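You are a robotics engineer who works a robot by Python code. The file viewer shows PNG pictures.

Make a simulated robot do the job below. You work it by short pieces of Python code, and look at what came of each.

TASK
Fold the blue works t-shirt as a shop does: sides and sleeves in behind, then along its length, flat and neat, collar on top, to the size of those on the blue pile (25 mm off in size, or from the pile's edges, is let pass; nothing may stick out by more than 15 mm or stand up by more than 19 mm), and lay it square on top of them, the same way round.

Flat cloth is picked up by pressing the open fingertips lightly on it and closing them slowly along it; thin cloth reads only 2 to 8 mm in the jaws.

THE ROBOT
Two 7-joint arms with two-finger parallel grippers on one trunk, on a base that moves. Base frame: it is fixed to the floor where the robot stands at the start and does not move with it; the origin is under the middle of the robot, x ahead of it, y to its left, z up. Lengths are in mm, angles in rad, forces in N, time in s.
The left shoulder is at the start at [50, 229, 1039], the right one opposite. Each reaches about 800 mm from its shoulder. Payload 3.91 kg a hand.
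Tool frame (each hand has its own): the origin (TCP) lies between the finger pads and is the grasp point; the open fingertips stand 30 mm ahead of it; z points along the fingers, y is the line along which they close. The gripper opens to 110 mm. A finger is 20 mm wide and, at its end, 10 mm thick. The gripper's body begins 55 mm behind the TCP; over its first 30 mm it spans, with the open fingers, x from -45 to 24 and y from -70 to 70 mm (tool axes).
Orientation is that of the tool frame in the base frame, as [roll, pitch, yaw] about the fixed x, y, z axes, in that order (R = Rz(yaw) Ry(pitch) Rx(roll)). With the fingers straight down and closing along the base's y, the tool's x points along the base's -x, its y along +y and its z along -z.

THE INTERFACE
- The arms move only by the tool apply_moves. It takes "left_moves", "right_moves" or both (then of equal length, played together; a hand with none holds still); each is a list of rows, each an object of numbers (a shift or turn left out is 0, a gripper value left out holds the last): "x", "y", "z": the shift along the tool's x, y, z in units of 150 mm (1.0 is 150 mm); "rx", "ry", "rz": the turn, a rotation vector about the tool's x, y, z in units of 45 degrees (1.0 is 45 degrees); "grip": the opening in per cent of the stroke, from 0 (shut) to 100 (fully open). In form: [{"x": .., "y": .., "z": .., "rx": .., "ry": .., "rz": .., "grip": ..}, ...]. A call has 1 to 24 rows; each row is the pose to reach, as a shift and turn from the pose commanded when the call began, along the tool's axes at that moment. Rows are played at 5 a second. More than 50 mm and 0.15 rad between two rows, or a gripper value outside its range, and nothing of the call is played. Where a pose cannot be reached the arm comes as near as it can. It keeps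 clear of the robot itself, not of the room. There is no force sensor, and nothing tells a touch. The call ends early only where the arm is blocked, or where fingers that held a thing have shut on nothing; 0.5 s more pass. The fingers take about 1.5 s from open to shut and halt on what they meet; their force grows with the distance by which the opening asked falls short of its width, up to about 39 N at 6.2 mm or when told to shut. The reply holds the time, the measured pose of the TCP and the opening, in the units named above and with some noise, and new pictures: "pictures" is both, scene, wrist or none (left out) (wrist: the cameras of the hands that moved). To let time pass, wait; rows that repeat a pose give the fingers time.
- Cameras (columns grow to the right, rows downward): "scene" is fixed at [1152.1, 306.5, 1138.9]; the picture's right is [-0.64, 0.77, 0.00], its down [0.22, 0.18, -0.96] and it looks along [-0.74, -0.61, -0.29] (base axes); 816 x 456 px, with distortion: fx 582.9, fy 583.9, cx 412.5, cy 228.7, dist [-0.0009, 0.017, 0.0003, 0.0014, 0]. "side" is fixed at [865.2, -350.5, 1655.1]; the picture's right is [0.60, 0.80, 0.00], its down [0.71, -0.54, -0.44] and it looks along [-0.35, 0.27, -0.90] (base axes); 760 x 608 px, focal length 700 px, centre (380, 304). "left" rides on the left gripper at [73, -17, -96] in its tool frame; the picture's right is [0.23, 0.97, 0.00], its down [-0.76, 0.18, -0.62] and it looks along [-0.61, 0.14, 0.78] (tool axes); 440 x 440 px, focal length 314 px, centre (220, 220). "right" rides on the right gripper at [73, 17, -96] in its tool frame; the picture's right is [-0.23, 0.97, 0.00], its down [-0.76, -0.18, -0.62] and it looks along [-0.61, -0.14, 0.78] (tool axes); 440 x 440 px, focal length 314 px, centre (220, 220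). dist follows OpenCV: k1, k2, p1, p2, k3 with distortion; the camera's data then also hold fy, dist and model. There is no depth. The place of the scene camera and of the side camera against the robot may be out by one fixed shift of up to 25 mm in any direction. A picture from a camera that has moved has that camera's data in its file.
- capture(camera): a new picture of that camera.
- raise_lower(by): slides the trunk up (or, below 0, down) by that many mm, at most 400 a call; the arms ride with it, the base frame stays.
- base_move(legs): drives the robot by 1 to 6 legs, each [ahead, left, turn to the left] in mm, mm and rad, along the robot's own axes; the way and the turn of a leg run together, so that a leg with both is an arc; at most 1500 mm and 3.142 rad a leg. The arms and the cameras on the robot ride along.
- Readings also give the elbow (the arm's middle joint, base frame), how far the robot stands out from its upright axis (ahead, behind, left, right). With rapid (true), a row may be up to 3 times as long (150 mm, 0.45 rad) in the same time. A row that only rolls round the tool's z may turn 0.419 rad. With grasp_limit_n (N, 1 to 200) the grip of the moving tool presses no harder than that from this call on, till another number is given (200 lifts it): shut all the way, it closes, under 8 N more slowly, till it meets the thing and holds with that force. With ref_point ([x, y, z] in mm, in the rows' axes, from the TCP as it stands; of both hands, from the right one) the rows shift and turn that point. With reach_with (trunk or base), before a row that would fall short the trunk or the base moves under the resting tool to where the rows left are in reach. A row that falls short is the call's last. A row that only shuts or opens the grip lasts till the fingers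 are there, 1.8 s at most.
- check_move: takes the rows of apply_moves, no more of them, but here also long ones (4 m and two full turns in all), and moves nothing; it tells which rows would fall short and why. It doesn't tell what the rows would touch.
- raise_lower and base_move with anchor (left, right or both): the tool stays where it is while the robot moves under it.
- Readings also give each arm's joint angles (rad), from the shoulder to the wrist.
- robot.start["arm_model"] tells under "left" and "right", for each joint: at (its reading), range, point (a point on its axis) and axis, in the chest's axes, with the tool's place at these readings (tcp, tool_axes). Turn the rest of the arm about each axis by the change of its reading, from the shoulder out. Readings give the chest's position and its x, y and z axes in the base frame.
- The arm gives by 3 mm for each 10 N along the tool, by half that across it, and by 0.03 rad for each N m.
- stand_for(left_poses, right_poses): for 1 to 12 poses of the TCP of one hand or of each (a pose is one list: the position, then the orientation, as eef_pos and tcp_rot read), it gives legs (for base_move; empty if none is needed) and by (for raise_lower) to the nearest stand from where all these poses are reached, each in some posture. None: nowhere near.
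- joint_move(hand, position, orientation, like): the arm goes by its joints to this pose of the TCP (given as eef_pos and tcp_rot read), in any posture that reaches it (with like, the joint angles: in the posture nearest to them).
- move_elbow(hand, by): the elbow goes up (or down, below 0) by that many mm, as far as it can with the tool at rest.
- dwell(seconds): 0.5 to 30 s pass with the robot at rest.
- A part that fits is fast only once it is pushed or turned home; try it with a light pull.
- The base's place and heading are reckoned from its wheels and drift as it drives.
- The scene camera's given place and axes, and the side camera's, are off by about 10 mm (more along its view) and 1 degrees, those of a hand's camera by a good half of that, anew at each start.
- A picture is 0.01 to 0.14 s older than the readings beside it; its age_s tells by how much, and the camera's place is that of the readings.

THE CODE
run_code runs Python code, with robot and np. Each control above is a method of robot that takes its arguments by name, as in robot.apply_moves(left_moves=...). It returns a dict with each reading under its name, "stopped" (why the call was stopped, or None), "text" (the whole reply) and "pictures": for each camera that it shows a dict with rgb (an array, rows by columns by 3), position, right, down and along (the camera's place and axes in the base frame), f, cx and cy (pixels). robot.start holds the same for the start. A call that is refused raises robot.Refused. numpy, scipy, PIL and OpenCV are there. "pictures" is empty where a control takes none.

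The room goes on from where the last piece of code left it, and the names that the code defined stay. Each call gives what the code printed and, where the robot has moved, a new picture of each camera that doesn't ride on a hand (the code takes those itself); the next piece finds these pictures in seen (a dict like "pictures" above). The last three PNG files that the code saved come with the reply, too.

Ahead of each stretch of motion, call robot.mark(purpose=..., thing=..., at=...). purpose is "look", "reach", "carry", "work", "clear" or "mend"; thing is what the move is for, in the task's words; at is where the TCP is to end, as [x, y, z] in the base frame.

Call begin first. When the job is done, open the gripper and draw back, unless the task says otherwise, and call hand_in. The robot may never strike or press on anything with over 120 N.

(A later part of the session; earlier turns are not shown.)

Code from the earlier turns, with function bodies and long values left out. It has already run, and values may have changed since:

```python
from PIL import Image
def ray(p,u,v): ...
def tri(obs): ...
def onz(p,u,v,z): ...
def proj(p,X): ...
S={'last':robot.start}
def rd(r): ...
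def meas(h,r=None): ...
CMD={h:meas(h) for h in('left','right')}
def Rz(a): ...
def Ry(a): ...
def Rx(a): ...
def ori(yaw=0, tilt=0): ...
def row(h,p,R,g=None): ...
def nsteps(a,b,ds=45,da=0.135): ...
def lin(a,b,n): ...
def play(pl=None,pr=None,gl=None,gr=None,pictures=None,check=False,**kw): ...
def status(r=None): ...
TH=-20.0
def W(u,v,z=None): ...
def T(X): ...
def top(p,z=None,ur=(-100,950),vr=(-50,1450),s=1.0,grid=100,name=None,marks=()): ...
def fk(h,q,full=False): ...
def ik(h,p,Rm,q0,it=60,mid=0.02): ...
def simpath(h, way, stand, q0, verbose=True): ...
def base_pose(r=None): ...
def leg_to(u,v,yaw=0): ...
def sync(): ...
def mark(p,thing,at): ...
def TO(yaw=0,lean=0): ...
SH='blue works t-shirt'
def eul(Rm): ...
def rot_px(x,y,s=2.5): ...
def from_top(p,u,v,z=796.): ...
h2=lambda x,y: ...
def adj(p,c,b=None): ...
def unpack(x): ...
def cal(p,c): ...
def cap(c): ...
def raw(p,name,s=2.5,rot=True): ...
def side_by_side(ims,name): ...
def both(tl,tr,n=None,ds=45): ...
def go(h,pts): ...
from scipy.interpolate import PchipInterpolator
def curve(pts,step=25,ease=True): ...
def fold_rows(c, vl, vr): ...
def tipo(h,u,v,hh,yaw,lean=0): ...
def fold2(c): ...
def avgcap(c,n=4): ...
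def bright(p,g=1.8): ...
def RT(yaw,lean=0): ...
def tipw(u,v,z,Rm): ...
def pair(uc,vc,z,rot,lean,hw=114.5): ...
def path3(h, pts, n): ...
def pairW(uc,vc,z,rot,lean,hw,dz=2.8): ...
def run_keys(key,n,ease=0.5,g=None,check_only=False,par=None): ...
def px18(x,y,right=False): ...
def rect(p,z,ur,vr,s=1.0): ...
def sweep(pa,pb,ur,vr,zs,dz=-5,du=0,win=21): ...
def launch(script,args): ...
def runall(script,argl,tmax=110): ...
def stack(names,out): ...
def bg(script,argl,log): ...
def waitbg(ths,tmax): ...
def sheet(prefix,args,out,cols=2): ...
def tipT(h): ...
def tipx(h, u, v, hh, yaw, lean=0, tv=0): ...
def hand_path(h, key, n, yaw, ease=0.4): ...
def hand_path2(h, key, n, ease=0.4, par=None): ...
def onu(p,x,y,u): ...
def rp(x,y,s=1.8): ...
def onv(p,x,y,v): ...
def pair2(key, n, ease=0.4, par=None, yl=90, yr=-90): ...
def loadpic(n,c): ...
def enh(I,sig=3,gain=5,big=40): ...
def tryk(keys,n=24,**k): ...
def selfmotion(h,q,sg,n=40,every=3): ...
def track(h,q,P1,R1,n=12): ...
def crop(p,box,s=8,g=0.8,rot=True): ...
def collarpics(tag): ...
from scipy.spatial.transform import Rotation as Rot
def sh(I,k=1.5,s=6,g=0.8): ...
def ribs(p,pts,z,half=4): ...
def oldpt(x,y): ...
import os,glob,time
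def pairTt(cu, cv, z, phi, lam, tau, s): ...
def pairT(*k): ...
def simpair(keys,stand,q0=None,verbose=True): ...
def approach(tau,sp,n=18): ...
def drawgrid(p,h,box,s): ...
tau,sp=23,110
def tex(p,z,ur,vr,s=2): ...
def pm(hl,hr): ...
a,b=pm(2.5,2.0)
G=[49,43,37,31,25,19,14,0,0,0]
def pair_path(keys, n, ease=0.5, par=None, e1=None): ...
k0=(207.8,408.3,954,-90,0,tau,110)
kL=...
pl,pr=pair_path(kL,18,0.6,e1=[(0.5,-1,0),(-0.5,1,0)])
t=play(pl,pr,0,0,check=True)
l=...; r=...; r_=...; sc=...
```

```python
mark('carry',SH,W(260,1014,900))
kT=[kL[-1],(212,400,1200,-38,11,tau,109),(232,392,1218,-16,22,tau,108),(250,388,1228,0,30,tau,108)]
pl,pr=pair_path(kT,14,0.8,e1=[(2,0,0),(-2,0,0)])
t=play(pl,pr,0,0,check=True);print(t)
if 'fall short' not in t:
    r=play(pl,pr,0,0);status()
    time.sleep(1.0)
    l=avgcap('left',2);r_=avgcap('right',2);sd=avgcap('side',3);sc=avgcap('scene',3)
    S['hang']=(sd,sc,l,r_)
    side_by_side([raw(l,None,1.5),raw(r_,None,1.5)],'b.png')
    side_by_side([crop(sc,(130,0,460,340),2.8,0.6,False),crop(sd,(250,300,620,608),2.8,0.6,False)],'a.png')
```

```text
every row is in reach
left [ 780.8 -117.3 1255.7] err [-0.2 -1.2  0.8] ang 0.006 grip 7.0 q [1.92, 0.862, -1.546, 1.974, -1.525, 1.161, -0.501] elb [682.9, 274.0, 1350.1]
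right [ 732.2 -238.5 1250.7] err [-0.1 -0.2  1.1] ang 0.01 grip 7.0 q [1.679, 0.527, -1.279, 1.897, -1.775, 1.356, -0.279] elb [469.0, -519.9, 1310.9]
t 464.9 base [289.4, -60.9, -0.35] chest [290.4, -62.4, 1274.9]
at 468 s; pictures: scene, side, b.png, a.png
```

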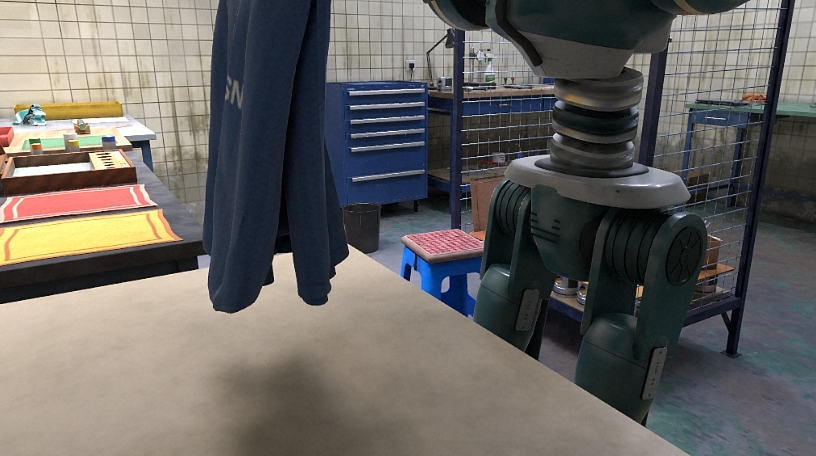

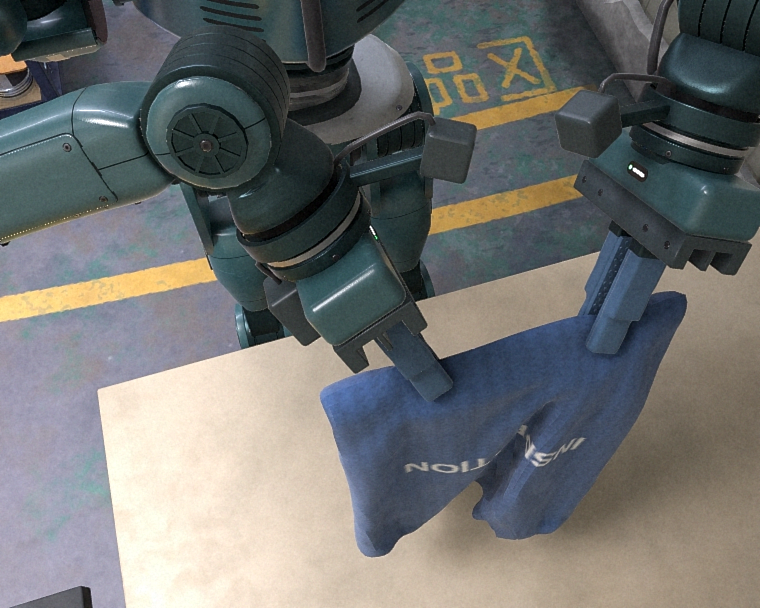

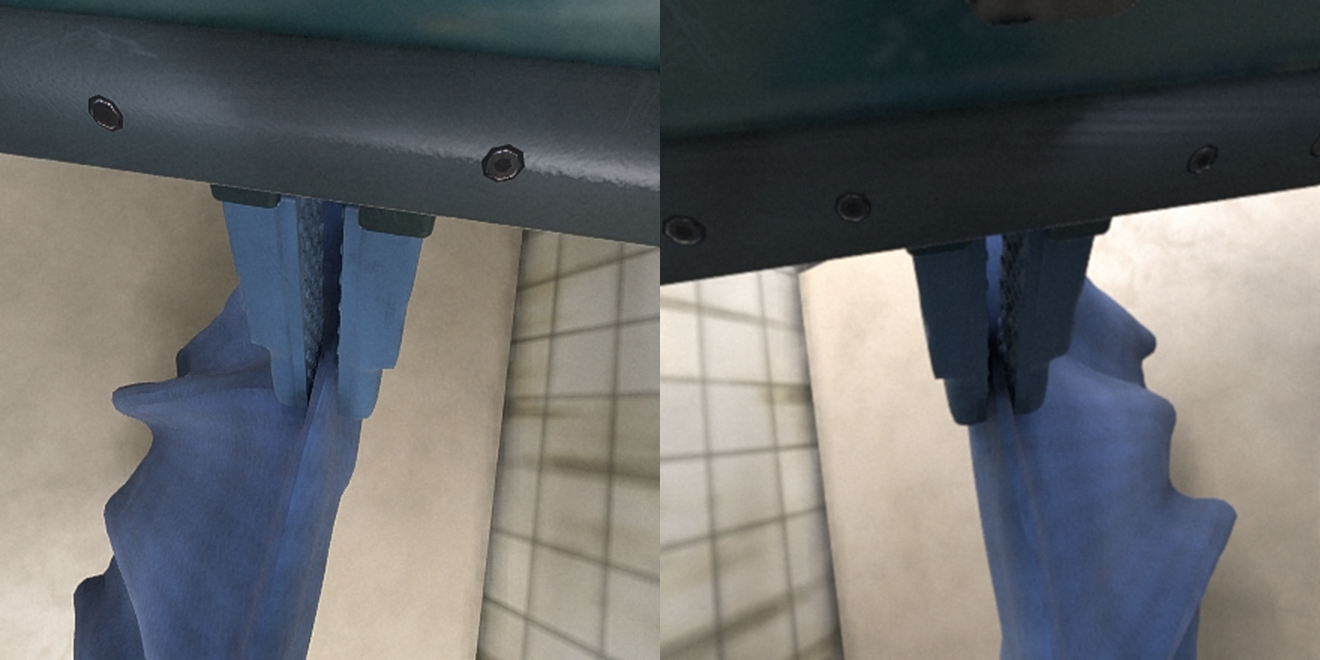

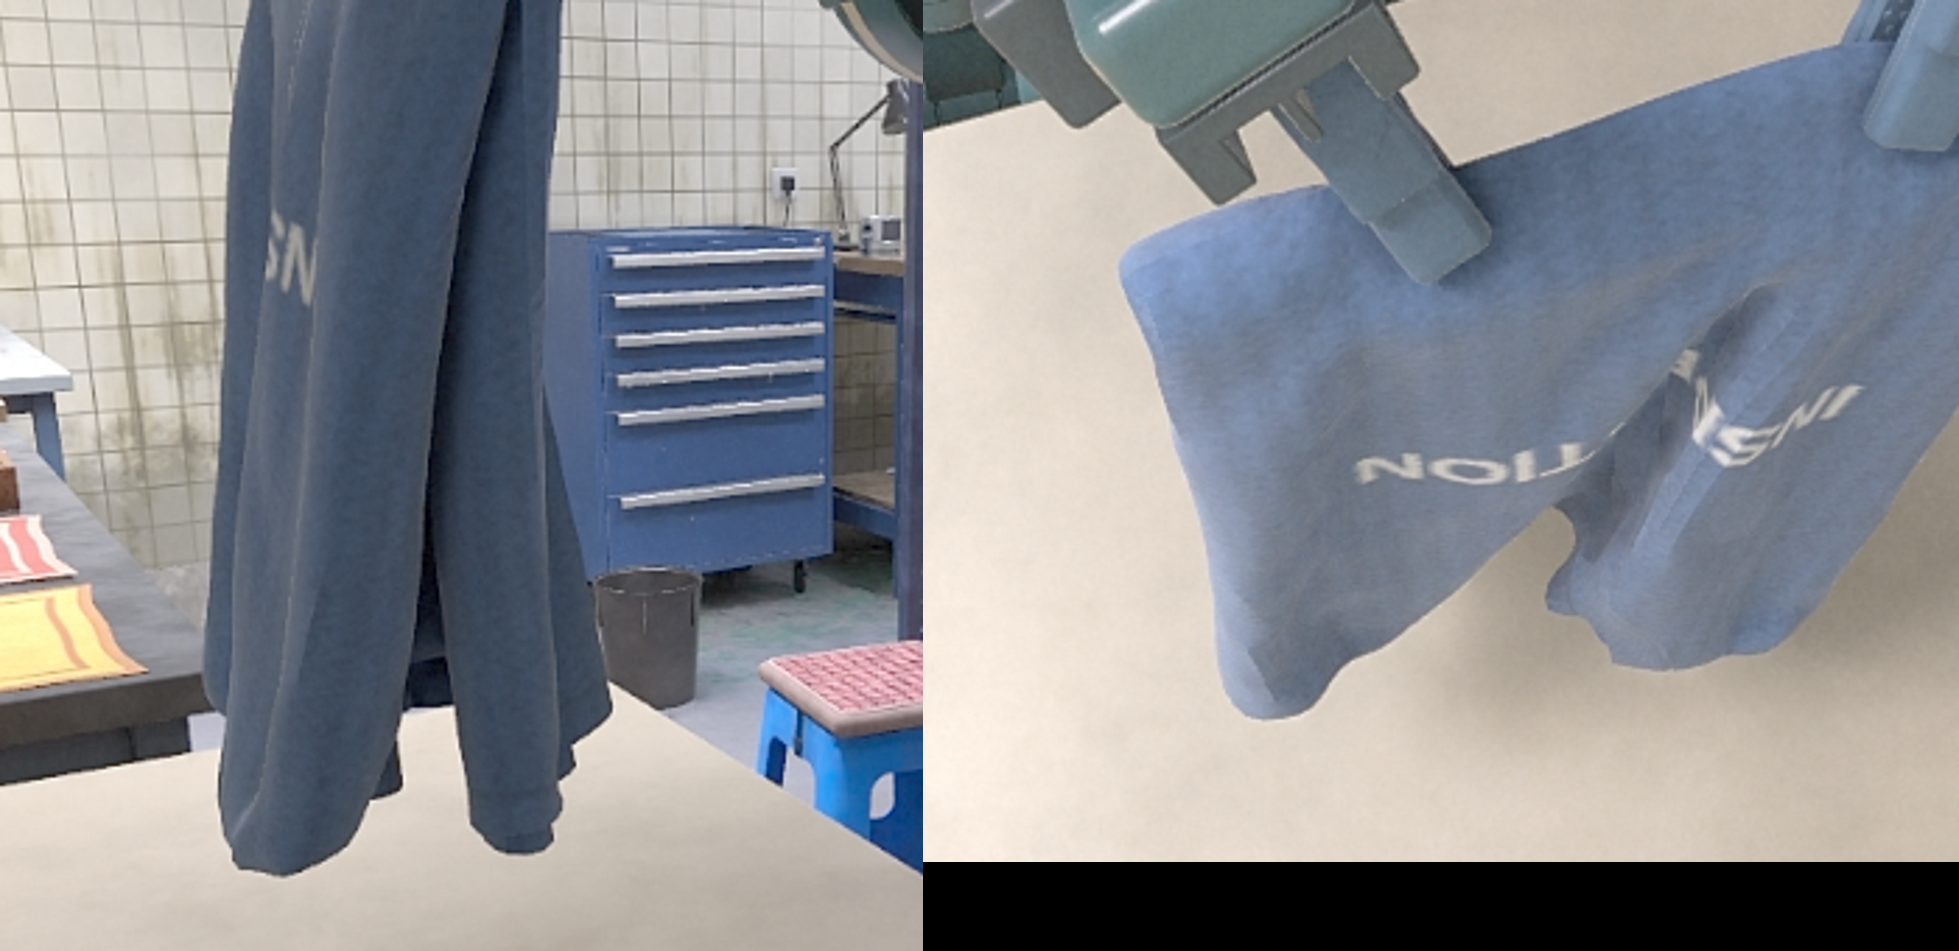

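```python
sd,sc,l,r_=S['hang']
for nm,px,z in[('top B corner',(321,393),1225),('top A corner',(686,296),1225),('bottom B',(365,555),905),('bottom A',(553,533),900),('valley',(475,482),915),('A tip',(474,516),890),('N',(404,468),1110),('I',(584,440),1110)]:
    print(nm,T(onz(sd,*px,z)))
for a,b in[((365,555),(206,252)),((545,536),(226,313))]:
    X,e=tri([(sd,*a),(sc,*b)]);print(T(X),e)
# hem half from the hand cameras, on the plane of its lower edge
a=top(l,925,(100,420),(220,560),2.6,50);b=top(r_,925,(100,420),(220,560),2.6,50);side_by_side([a,b],'a.png')
top(sd,905,(100,420),(180,620),2.6,50,'c.png')
status()
```

```text
top B corner [ 243.5  263.3 1225. ]
top A corner [ 247.6  520.9 1225. ]
bottom B [306.2 268.8 905. ]
bottom A [340.7 460.7 900. ]
valley [271.1 398.8 915. ]
A tip [299.9 390.3 890. ]
N [ 279.1  311.7 1110. ]
I [ 298.9  454.4 1110. ]
[307.1 268.7 909.9] [0.3, 0.3]
[334.7 451.6 904.6] [6.8, 6.8]
left [ 780.8 -117.3 1255.7] err [-0.2 -1.2  0.8] ang 0.006 grip 7.0 q [1.92, 0.862, -1.546, 1.974, -1.525, 1.161, -0.501] elb [682.9, 274.0, 1350.1]
right [ 732.2 -238.5 1250.7] err [-0.1 -0.2  1.1] ang 0.01 grip 7.0 q [1.679, 0.527, -1.279, 1.897, -1.775, 1.356, -0.279] elb [469.0, -519.9, 1310.9]
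t 464.9 base [289.4, -60.9, -0.35] chest [290.4, -62.4, 1274.9]
at 468 s; pictures: a.png, c.png
```

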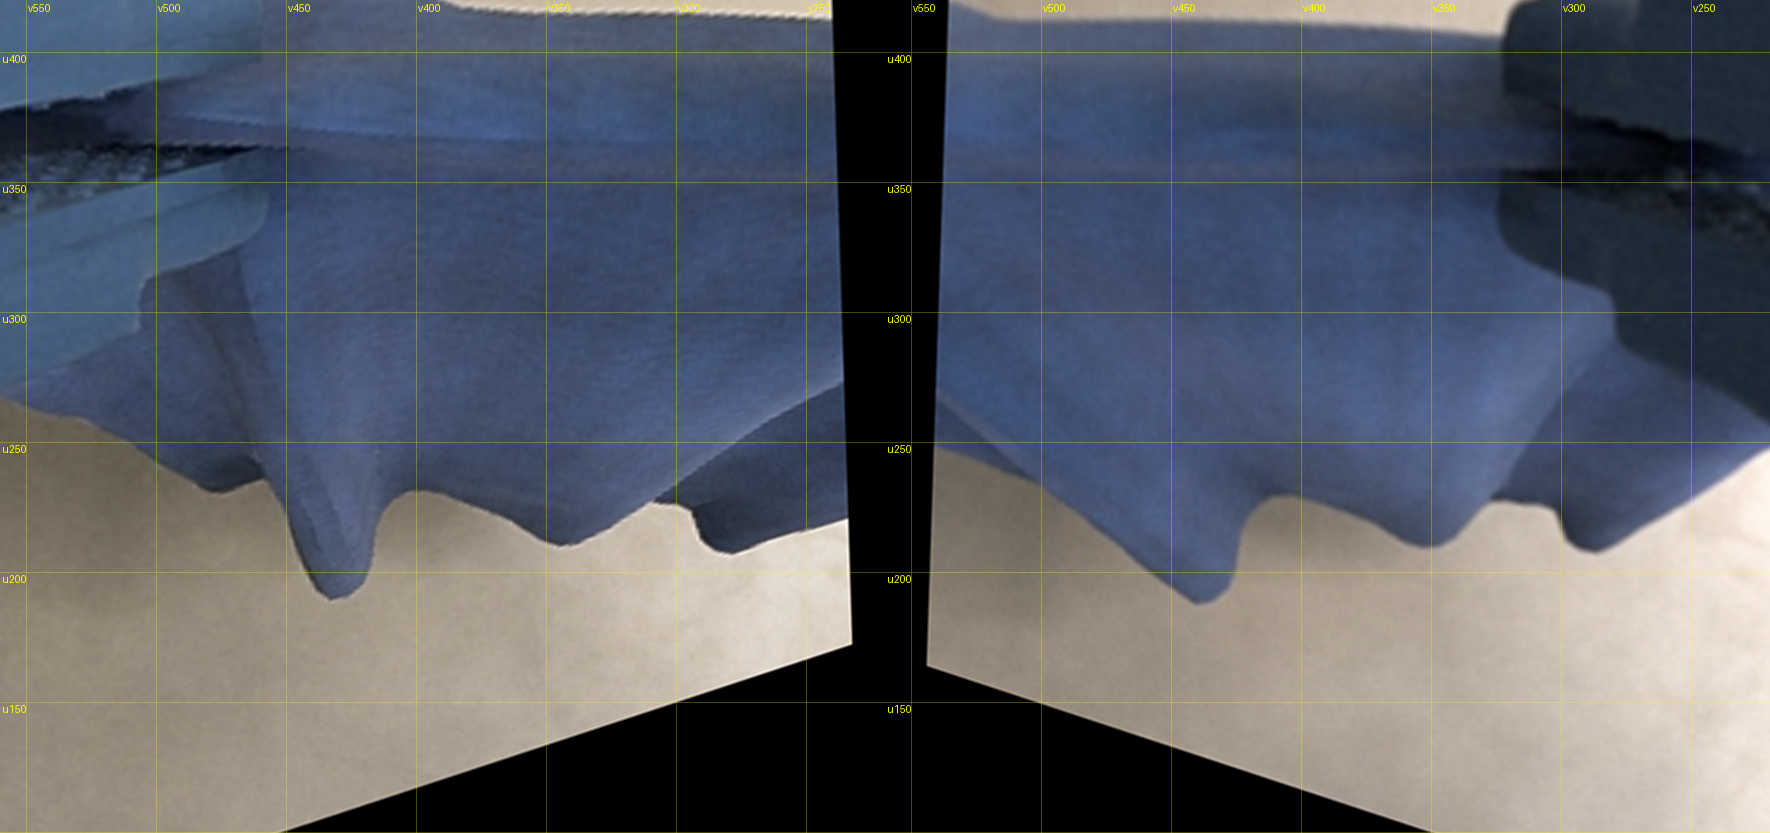

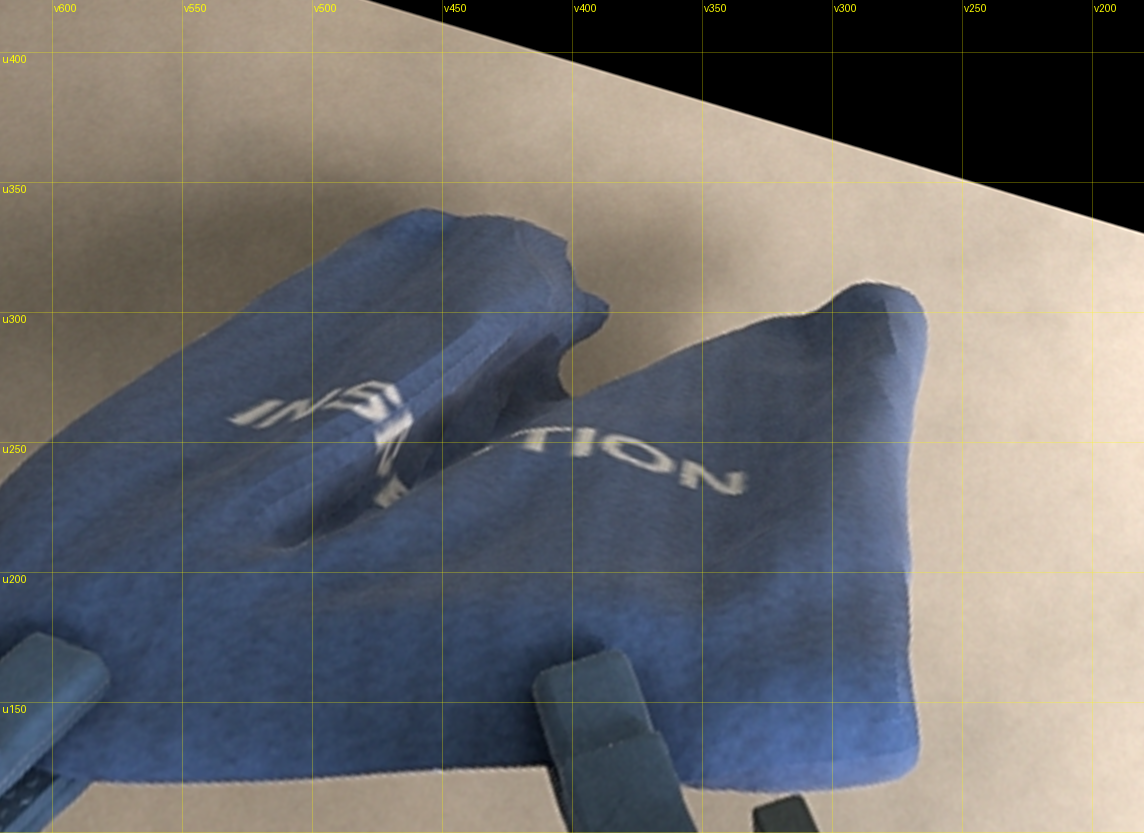

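```python
src=open('mycloth.py').read()
src=src.replace("H=17.7;","H=16.6;").replace("range(-23,23)","range(-24,24)").replace("range(0,41)","range(0,43)")
src=src.replace("def __init__(s,c=17.,","def __init__(s,comp=1.,c=17.,").replace("        half=[","        s.comp=comp\n        half=[")
src=src.replace("f=s.k*(l-s.L)+120*np.einsum('ij,ij->i',s.D@v,d)","e_=l-s.L;f=np.where(e_>0,s.k*e_,np.minimum(s.k,1.6e6*s.comp)*e_)+120*np.einsum('ij,ij->i',s.D@v,d)")
src=src.replace("141.6","132.8").replace("abs(s.P[:,0])<135","abs(s.P[:,0])<126")
open('mycloth2.py','w').write(src)
open('expD.py','w').write('''
from mycloth2 import *
import time
d,c,sh,comp=map(float,sys.argv[1:5]);t0=time.time()
s=Cloth(comp=comp,c=c,shear=sh,th=2.8);s.strip();s.run(0.3,damp=12)
y0=20*H;rel=pinch(s,[-(132.8-d),132.8-d],y0)
carry(s,rel,[(y0,12,0),(y0,400,0)],2.0);carry(s,rel,[(y0,400,0),(y0,401,-20)],0.8)
x=s.x;P=s.P;o=[]
for k in((P[:,1]>600),(P[:,1]<50)):
    o.append('w %d depth %d'%(np.ptp(x[k,0]),np.ptp(x[k,1])))
k=(abs(P[:,1]-y0)<1);top=x[k,2].max();cor=x[k&(abs(abs(P[:,0])-132.8)<1),2]
hb=(-200,200,0,440);ims=[s.draw('front',hb,0.5,cut=lambda c:c[1]>y0),s.draw('back',hb,0.5,cut=lambda c:c[1]>y0),s.draw('top',(-200,200,y0-150,y0+150),0.5)]
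cat(ims).save('D_%s.out.bmp'%'_'.join(sys.argv[1:]));pickle.dump((s.x,s.pin,rel),open('D_%s.pk'%'_'.join(sys.argv[1:]),'wb'))
print(sys.argv[1:],'collar',o[0],'| hem',o[1],'| droop',np.round(top-cor),'t',round(time.time()-t0),flush=True)
''')
import subprocess,sys
def runjobs(script,jobs,log):
    cmd='cat > /dev/null; printf "%s" | xargs -P 2 -L 1 %s %s > %s 2>&1'%('\\n'.join(' '.join(map(str,j)) for j in jobs)+'\\n',sys.executable,script,log)
    return subprocess.Popen(cmd,shell=True,stdin=subprocess.DEVNULL,env=dict(os.environ,OMP_NUM_THREADS='1',OPENBLAS_NUM_THREADS='1'))
jobs=[(d,c,0.15,comp) for c,comp in((17,0.02),(13,0.02),(13,0.006)) for d in(25,75)]
pj=runjobs('expD.py',jobs,'D.log')
try: pj.wait(100)
except Exception as e: print('still running')
print(open('D.log').read())
```

```text
['25', '17', '0.15', '0.02'] collar w 346 depth 76 | hem w 284 depth 81 | droop [2. 3.] t 18
['75', '17', '0.15', '0.02'] collar w 234 depth 87 | hem w 229 depth 59 | droop [14. 18.] t 21
['25', '13', '0.15', '0.02'] collar w 290 depth 74 | hem w 310 depth 65 | droop [2. 2.] t 19
['75', '13', '0.15', '0.02'] collar w 225 depth 79 | hem w 229 depth 51 | droop [16. 20.] t 22
['25', '13', '0.15', '0.006'] collar w 336 depth 69 | hem w 279 depth 56 | droop [3. 3.] t 19
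['75', '13', '0.15', '0.006'] collar w 217 depth 75 | hem w 210 depth 54 | droop [23. 23.] t 22
at 468 s; pictures: none, as the robot has not moved
```

```python
jobs2=[(d,c,0.15,comp) for c,comp in((13,0.006),(16,0.012)) for d in(42,50,58,66)]
pj=runjobs('expD.py',jobs2,'D2.log')
try: pj.wait(110)
except Exception as e: print('still running')
print(open('D2.log').read())
fs=['D_%s_13_0.15_0.006.out.bmp'%d for d in(25,42,50,58,66,75)]+['D_%s_16_0.15_0.012.out.bmp'%d for d in(42,50,58,66)]
ims=[Image.open(f) for f in fs if os.path.exists(f)];w,h=ims[0].size;I=Image.new('RGB',(3*w,4*h),'white')
for i,m in enumerate(ims): I.paste(m,((i%3)*w,(i//3)*h))
I.save('a.png')
```

```text
['50', '13', '0.15', '0.006'] collar w 243 depth 55 | hem w 266 depth 38 | droop [27. 15.] t 20
['42', '13', '0.15', '0.006'] collar w 253 depth 47 | hem w 274 depth 43 | droop [7. 7.] t 21
['58', '13', '0.15', '0.006'] collar w 257 depth 55 | hem w 244 depth 49 | droop [29. 15.] t 21
['66', '13', '0.15', '0.006'] collar w 216 depth 72 | hem w 224 depth 48 | droop [24. 37.] t 22
['42', '16', '0.15', '0.012'] collar w 269 depth 49 | hem w 276 depth 54 | droop [5. 5.] t 21
['50', '16', '0.15', '0.012'] collar w 266 depth 49 | hem w 264 depth 56 | droop [12. 10.] t 20
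['58', '16', '0.15', '0.012'] collar w 257 depth 64 | hem w 242 depth 52 | droop [11. 10.] t 20
['66', '16', '0.15', '0.012'] collar w 253 depth 77 | hem w 227 depth 59 | droop [20. 22.] t 20
at 468 s; pictures: a.png
```

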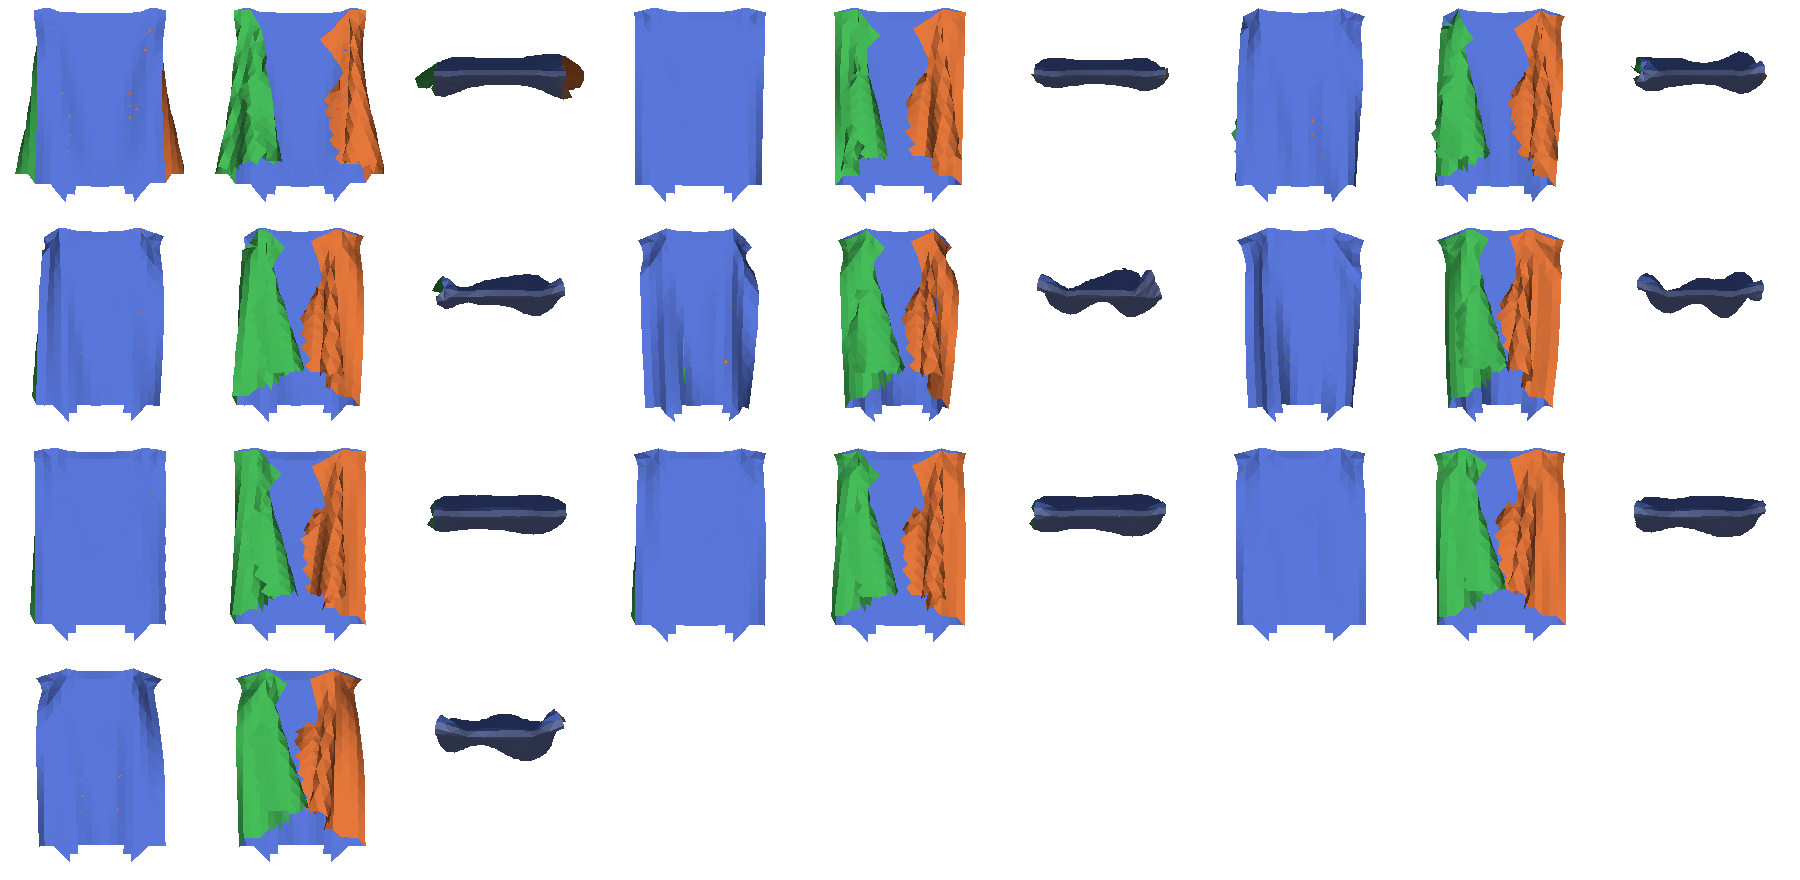

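```python
mark('mend',SH,W(250,470,1250))
def tipof(h): 
    p,Rm=CMD[h];return p+30*Rm[:,2]
def slide(h,dv,dtau=0,n=3,lim=None,dz=0.):
    p,Rm=CMD[h];tip=tipof(h);sg=1 if h=='left' else -1
    ax=Rm[:,1]*np.sign(Rm[:,1]@(Rz(TH)@[1,0,0]))   # closing axis, pointing away from the robot
    P=[]
    for t in np.arange(1,n+1)/n:
        R2=Rot.from_rotvec(ax*np.radians(-sg*dtau*t)).as_matrix()@Rm
        tp=tip+Rz(TH)@[0,sg*dv*t,dz*t];P.append((tp-30*R2[:,2],R2))
    kw={} if lim is None else dict(grasp_limit_n=lim)
    return play(P,None,0,None,**kw) if h=='left' else play(None,P,None,0,**kw)
def rep():
    for h in('left','right'):
        p,Rm=meas(h);print(h,'tip',T(p+30*Rm[:,2]),'tip err',np.round(Rz(-TH)@(p+30*Rm[:,2]-tipof(h)),1),'grip',S['last'][h+'_grip_width'])
sd0=S['hang'][0]
slide('left',8,0,3,lim=6);rep()
sd=avgcap('side',3)
side_by_side([crop(sd0,(300,230,720,580),2.2,0.6,False),crop(sd,(300,230,720,580),2.2,0.6,False)],'a.png')
```

```text
left tip [ 252.2  447.8 1231.5] tip err [ 0.2 -2.2  0.5] grip 6.2
right tip [ 247.6  334.9 1226.7] tip err [-0.4  0.9  1. ] grip 7.0
at 469 s; pictures: scene, side, a.png
```

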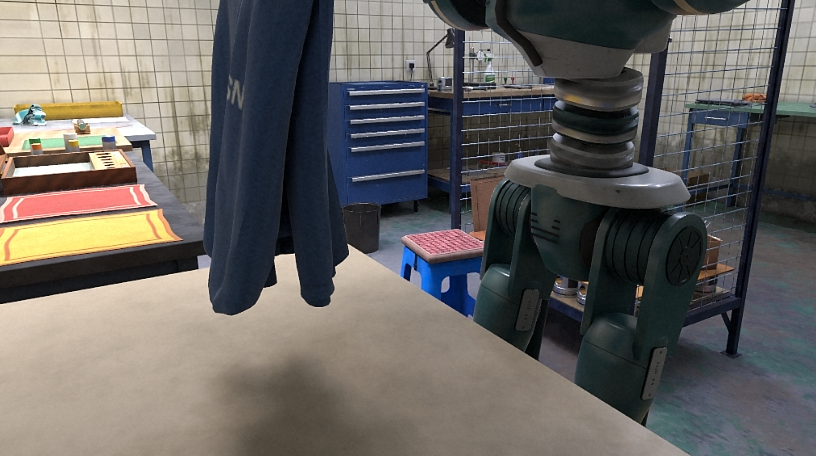

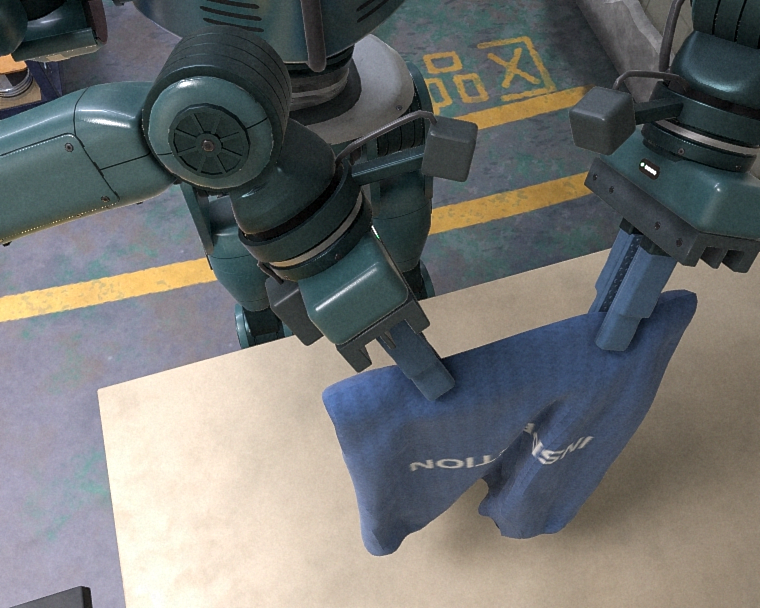

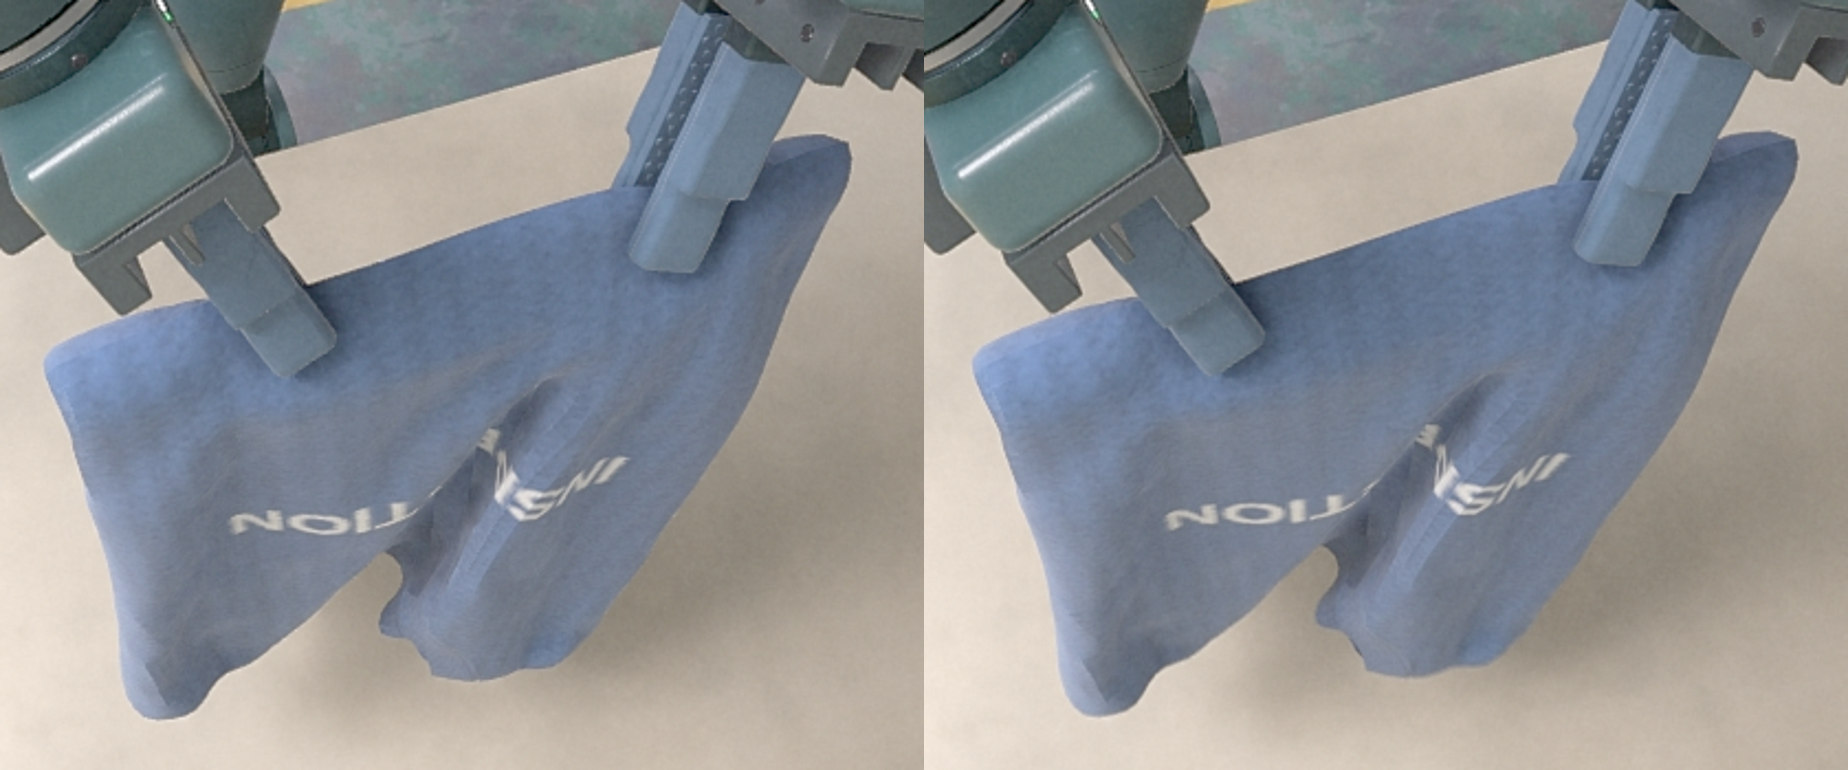

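```python
sd1=sd
slide('left',8,0,3,lim=5);rep()
sd=avgcap('side',3)
side_by_side([crop(sd1,(300,230,740,580),2.1,0.6,False),crop(sd,(300,230,740,580),2.1,0.6,False)],'a.png')
```

```text
left tip [ 251.9  455.1 1231.7] tip err [-0.1 -2.9  0.7] grip 6.2
right tip [ 247.3  336.6 1226.9] tip err [-0.7  2.6  1.2] grip 7.0
at 471 s; pictures: scene, side, a.png
```

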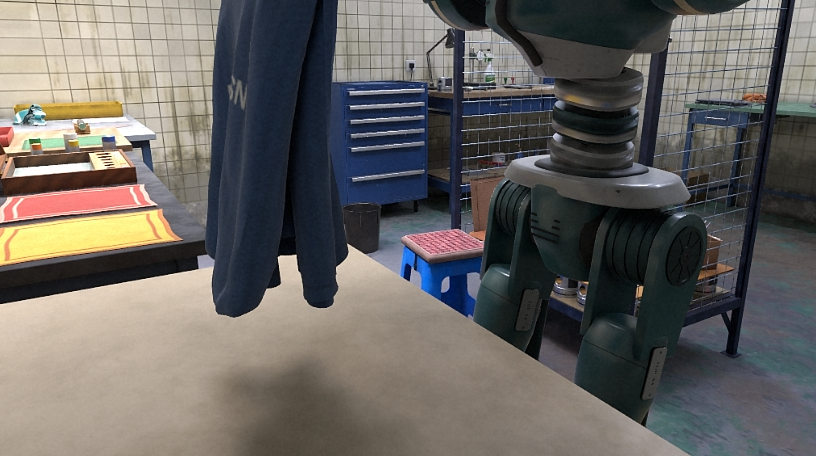

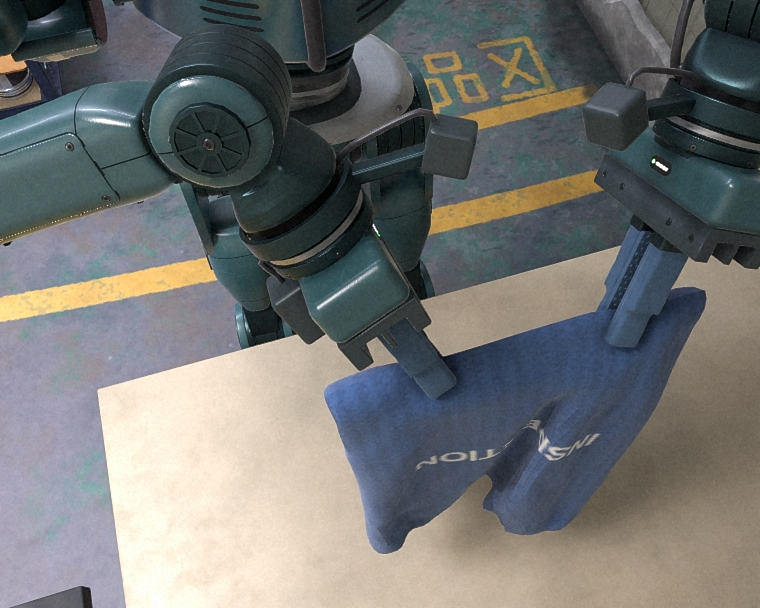

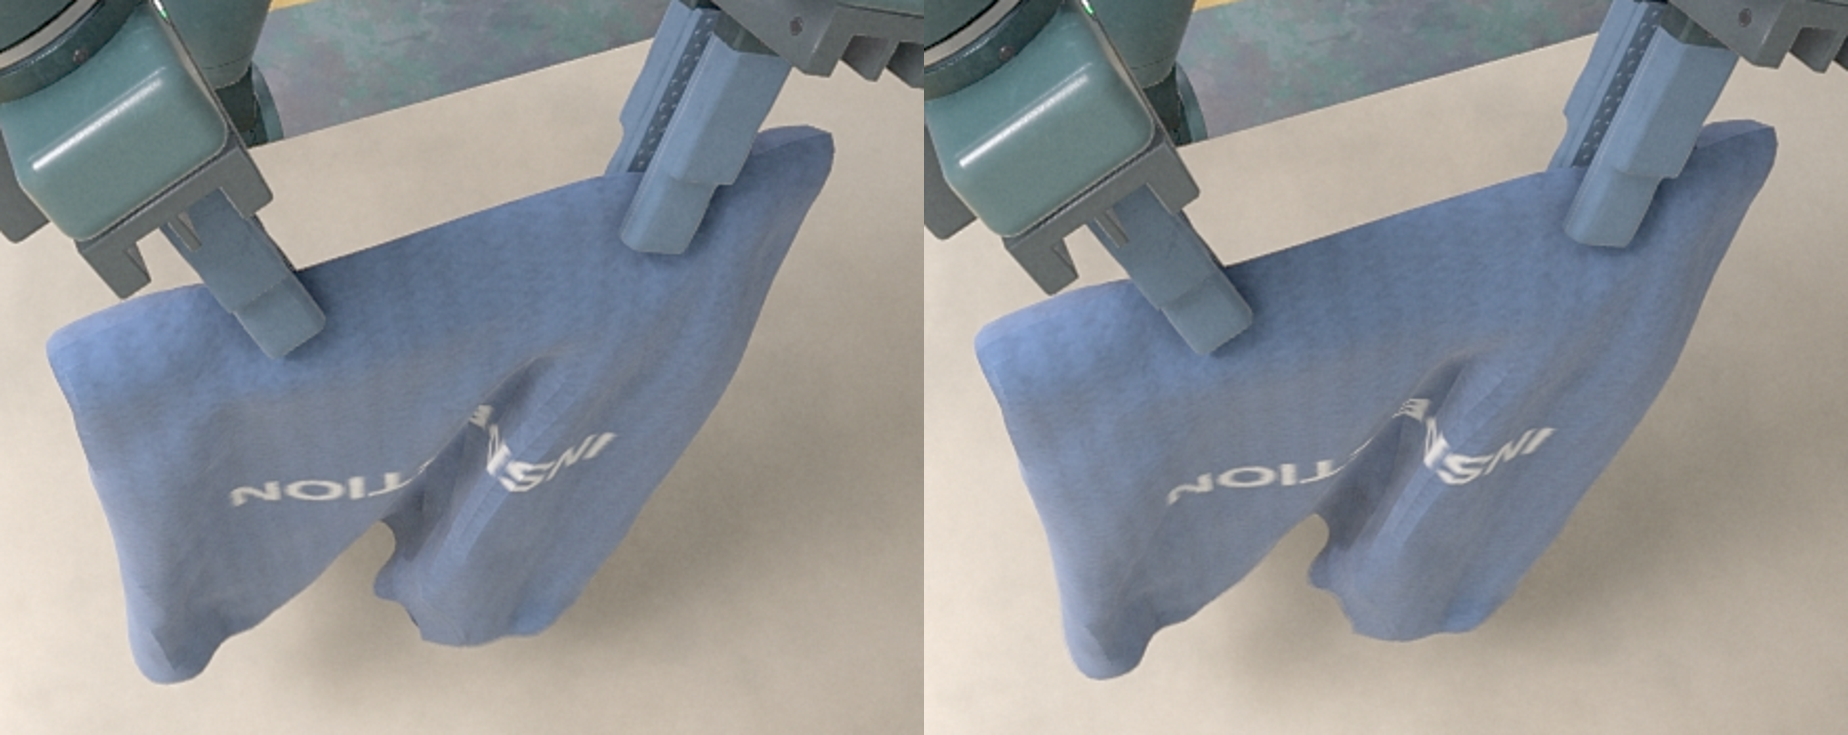

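```python
sd1=sd
slide('left',3,0,3,lim=2);rep()
sd=avgcap('side',3);l=avgcap('left',2)
side_by_side([crop(sd1,(300,230,740,580),2.1,0.6,False),crop(sd,(300,230,740,580),2.1,0.6,False)],'a.png')
side_by_side([crop(S['hang'][2],(150,120,290,320),4,0.7),crop(l,(150,120,290,320),4,0.7)],'b.png')
```

```text
left tip [ 252.   457.4 1231.4] tip err [ 0.  -3.6  0.4] grip 6.2
right tip [ 247.2  337.  1226.9] tip err [-0.8  3.   1.2] grip 7.0
at 473 s; pictures: scene, side, a.png, b.png
```

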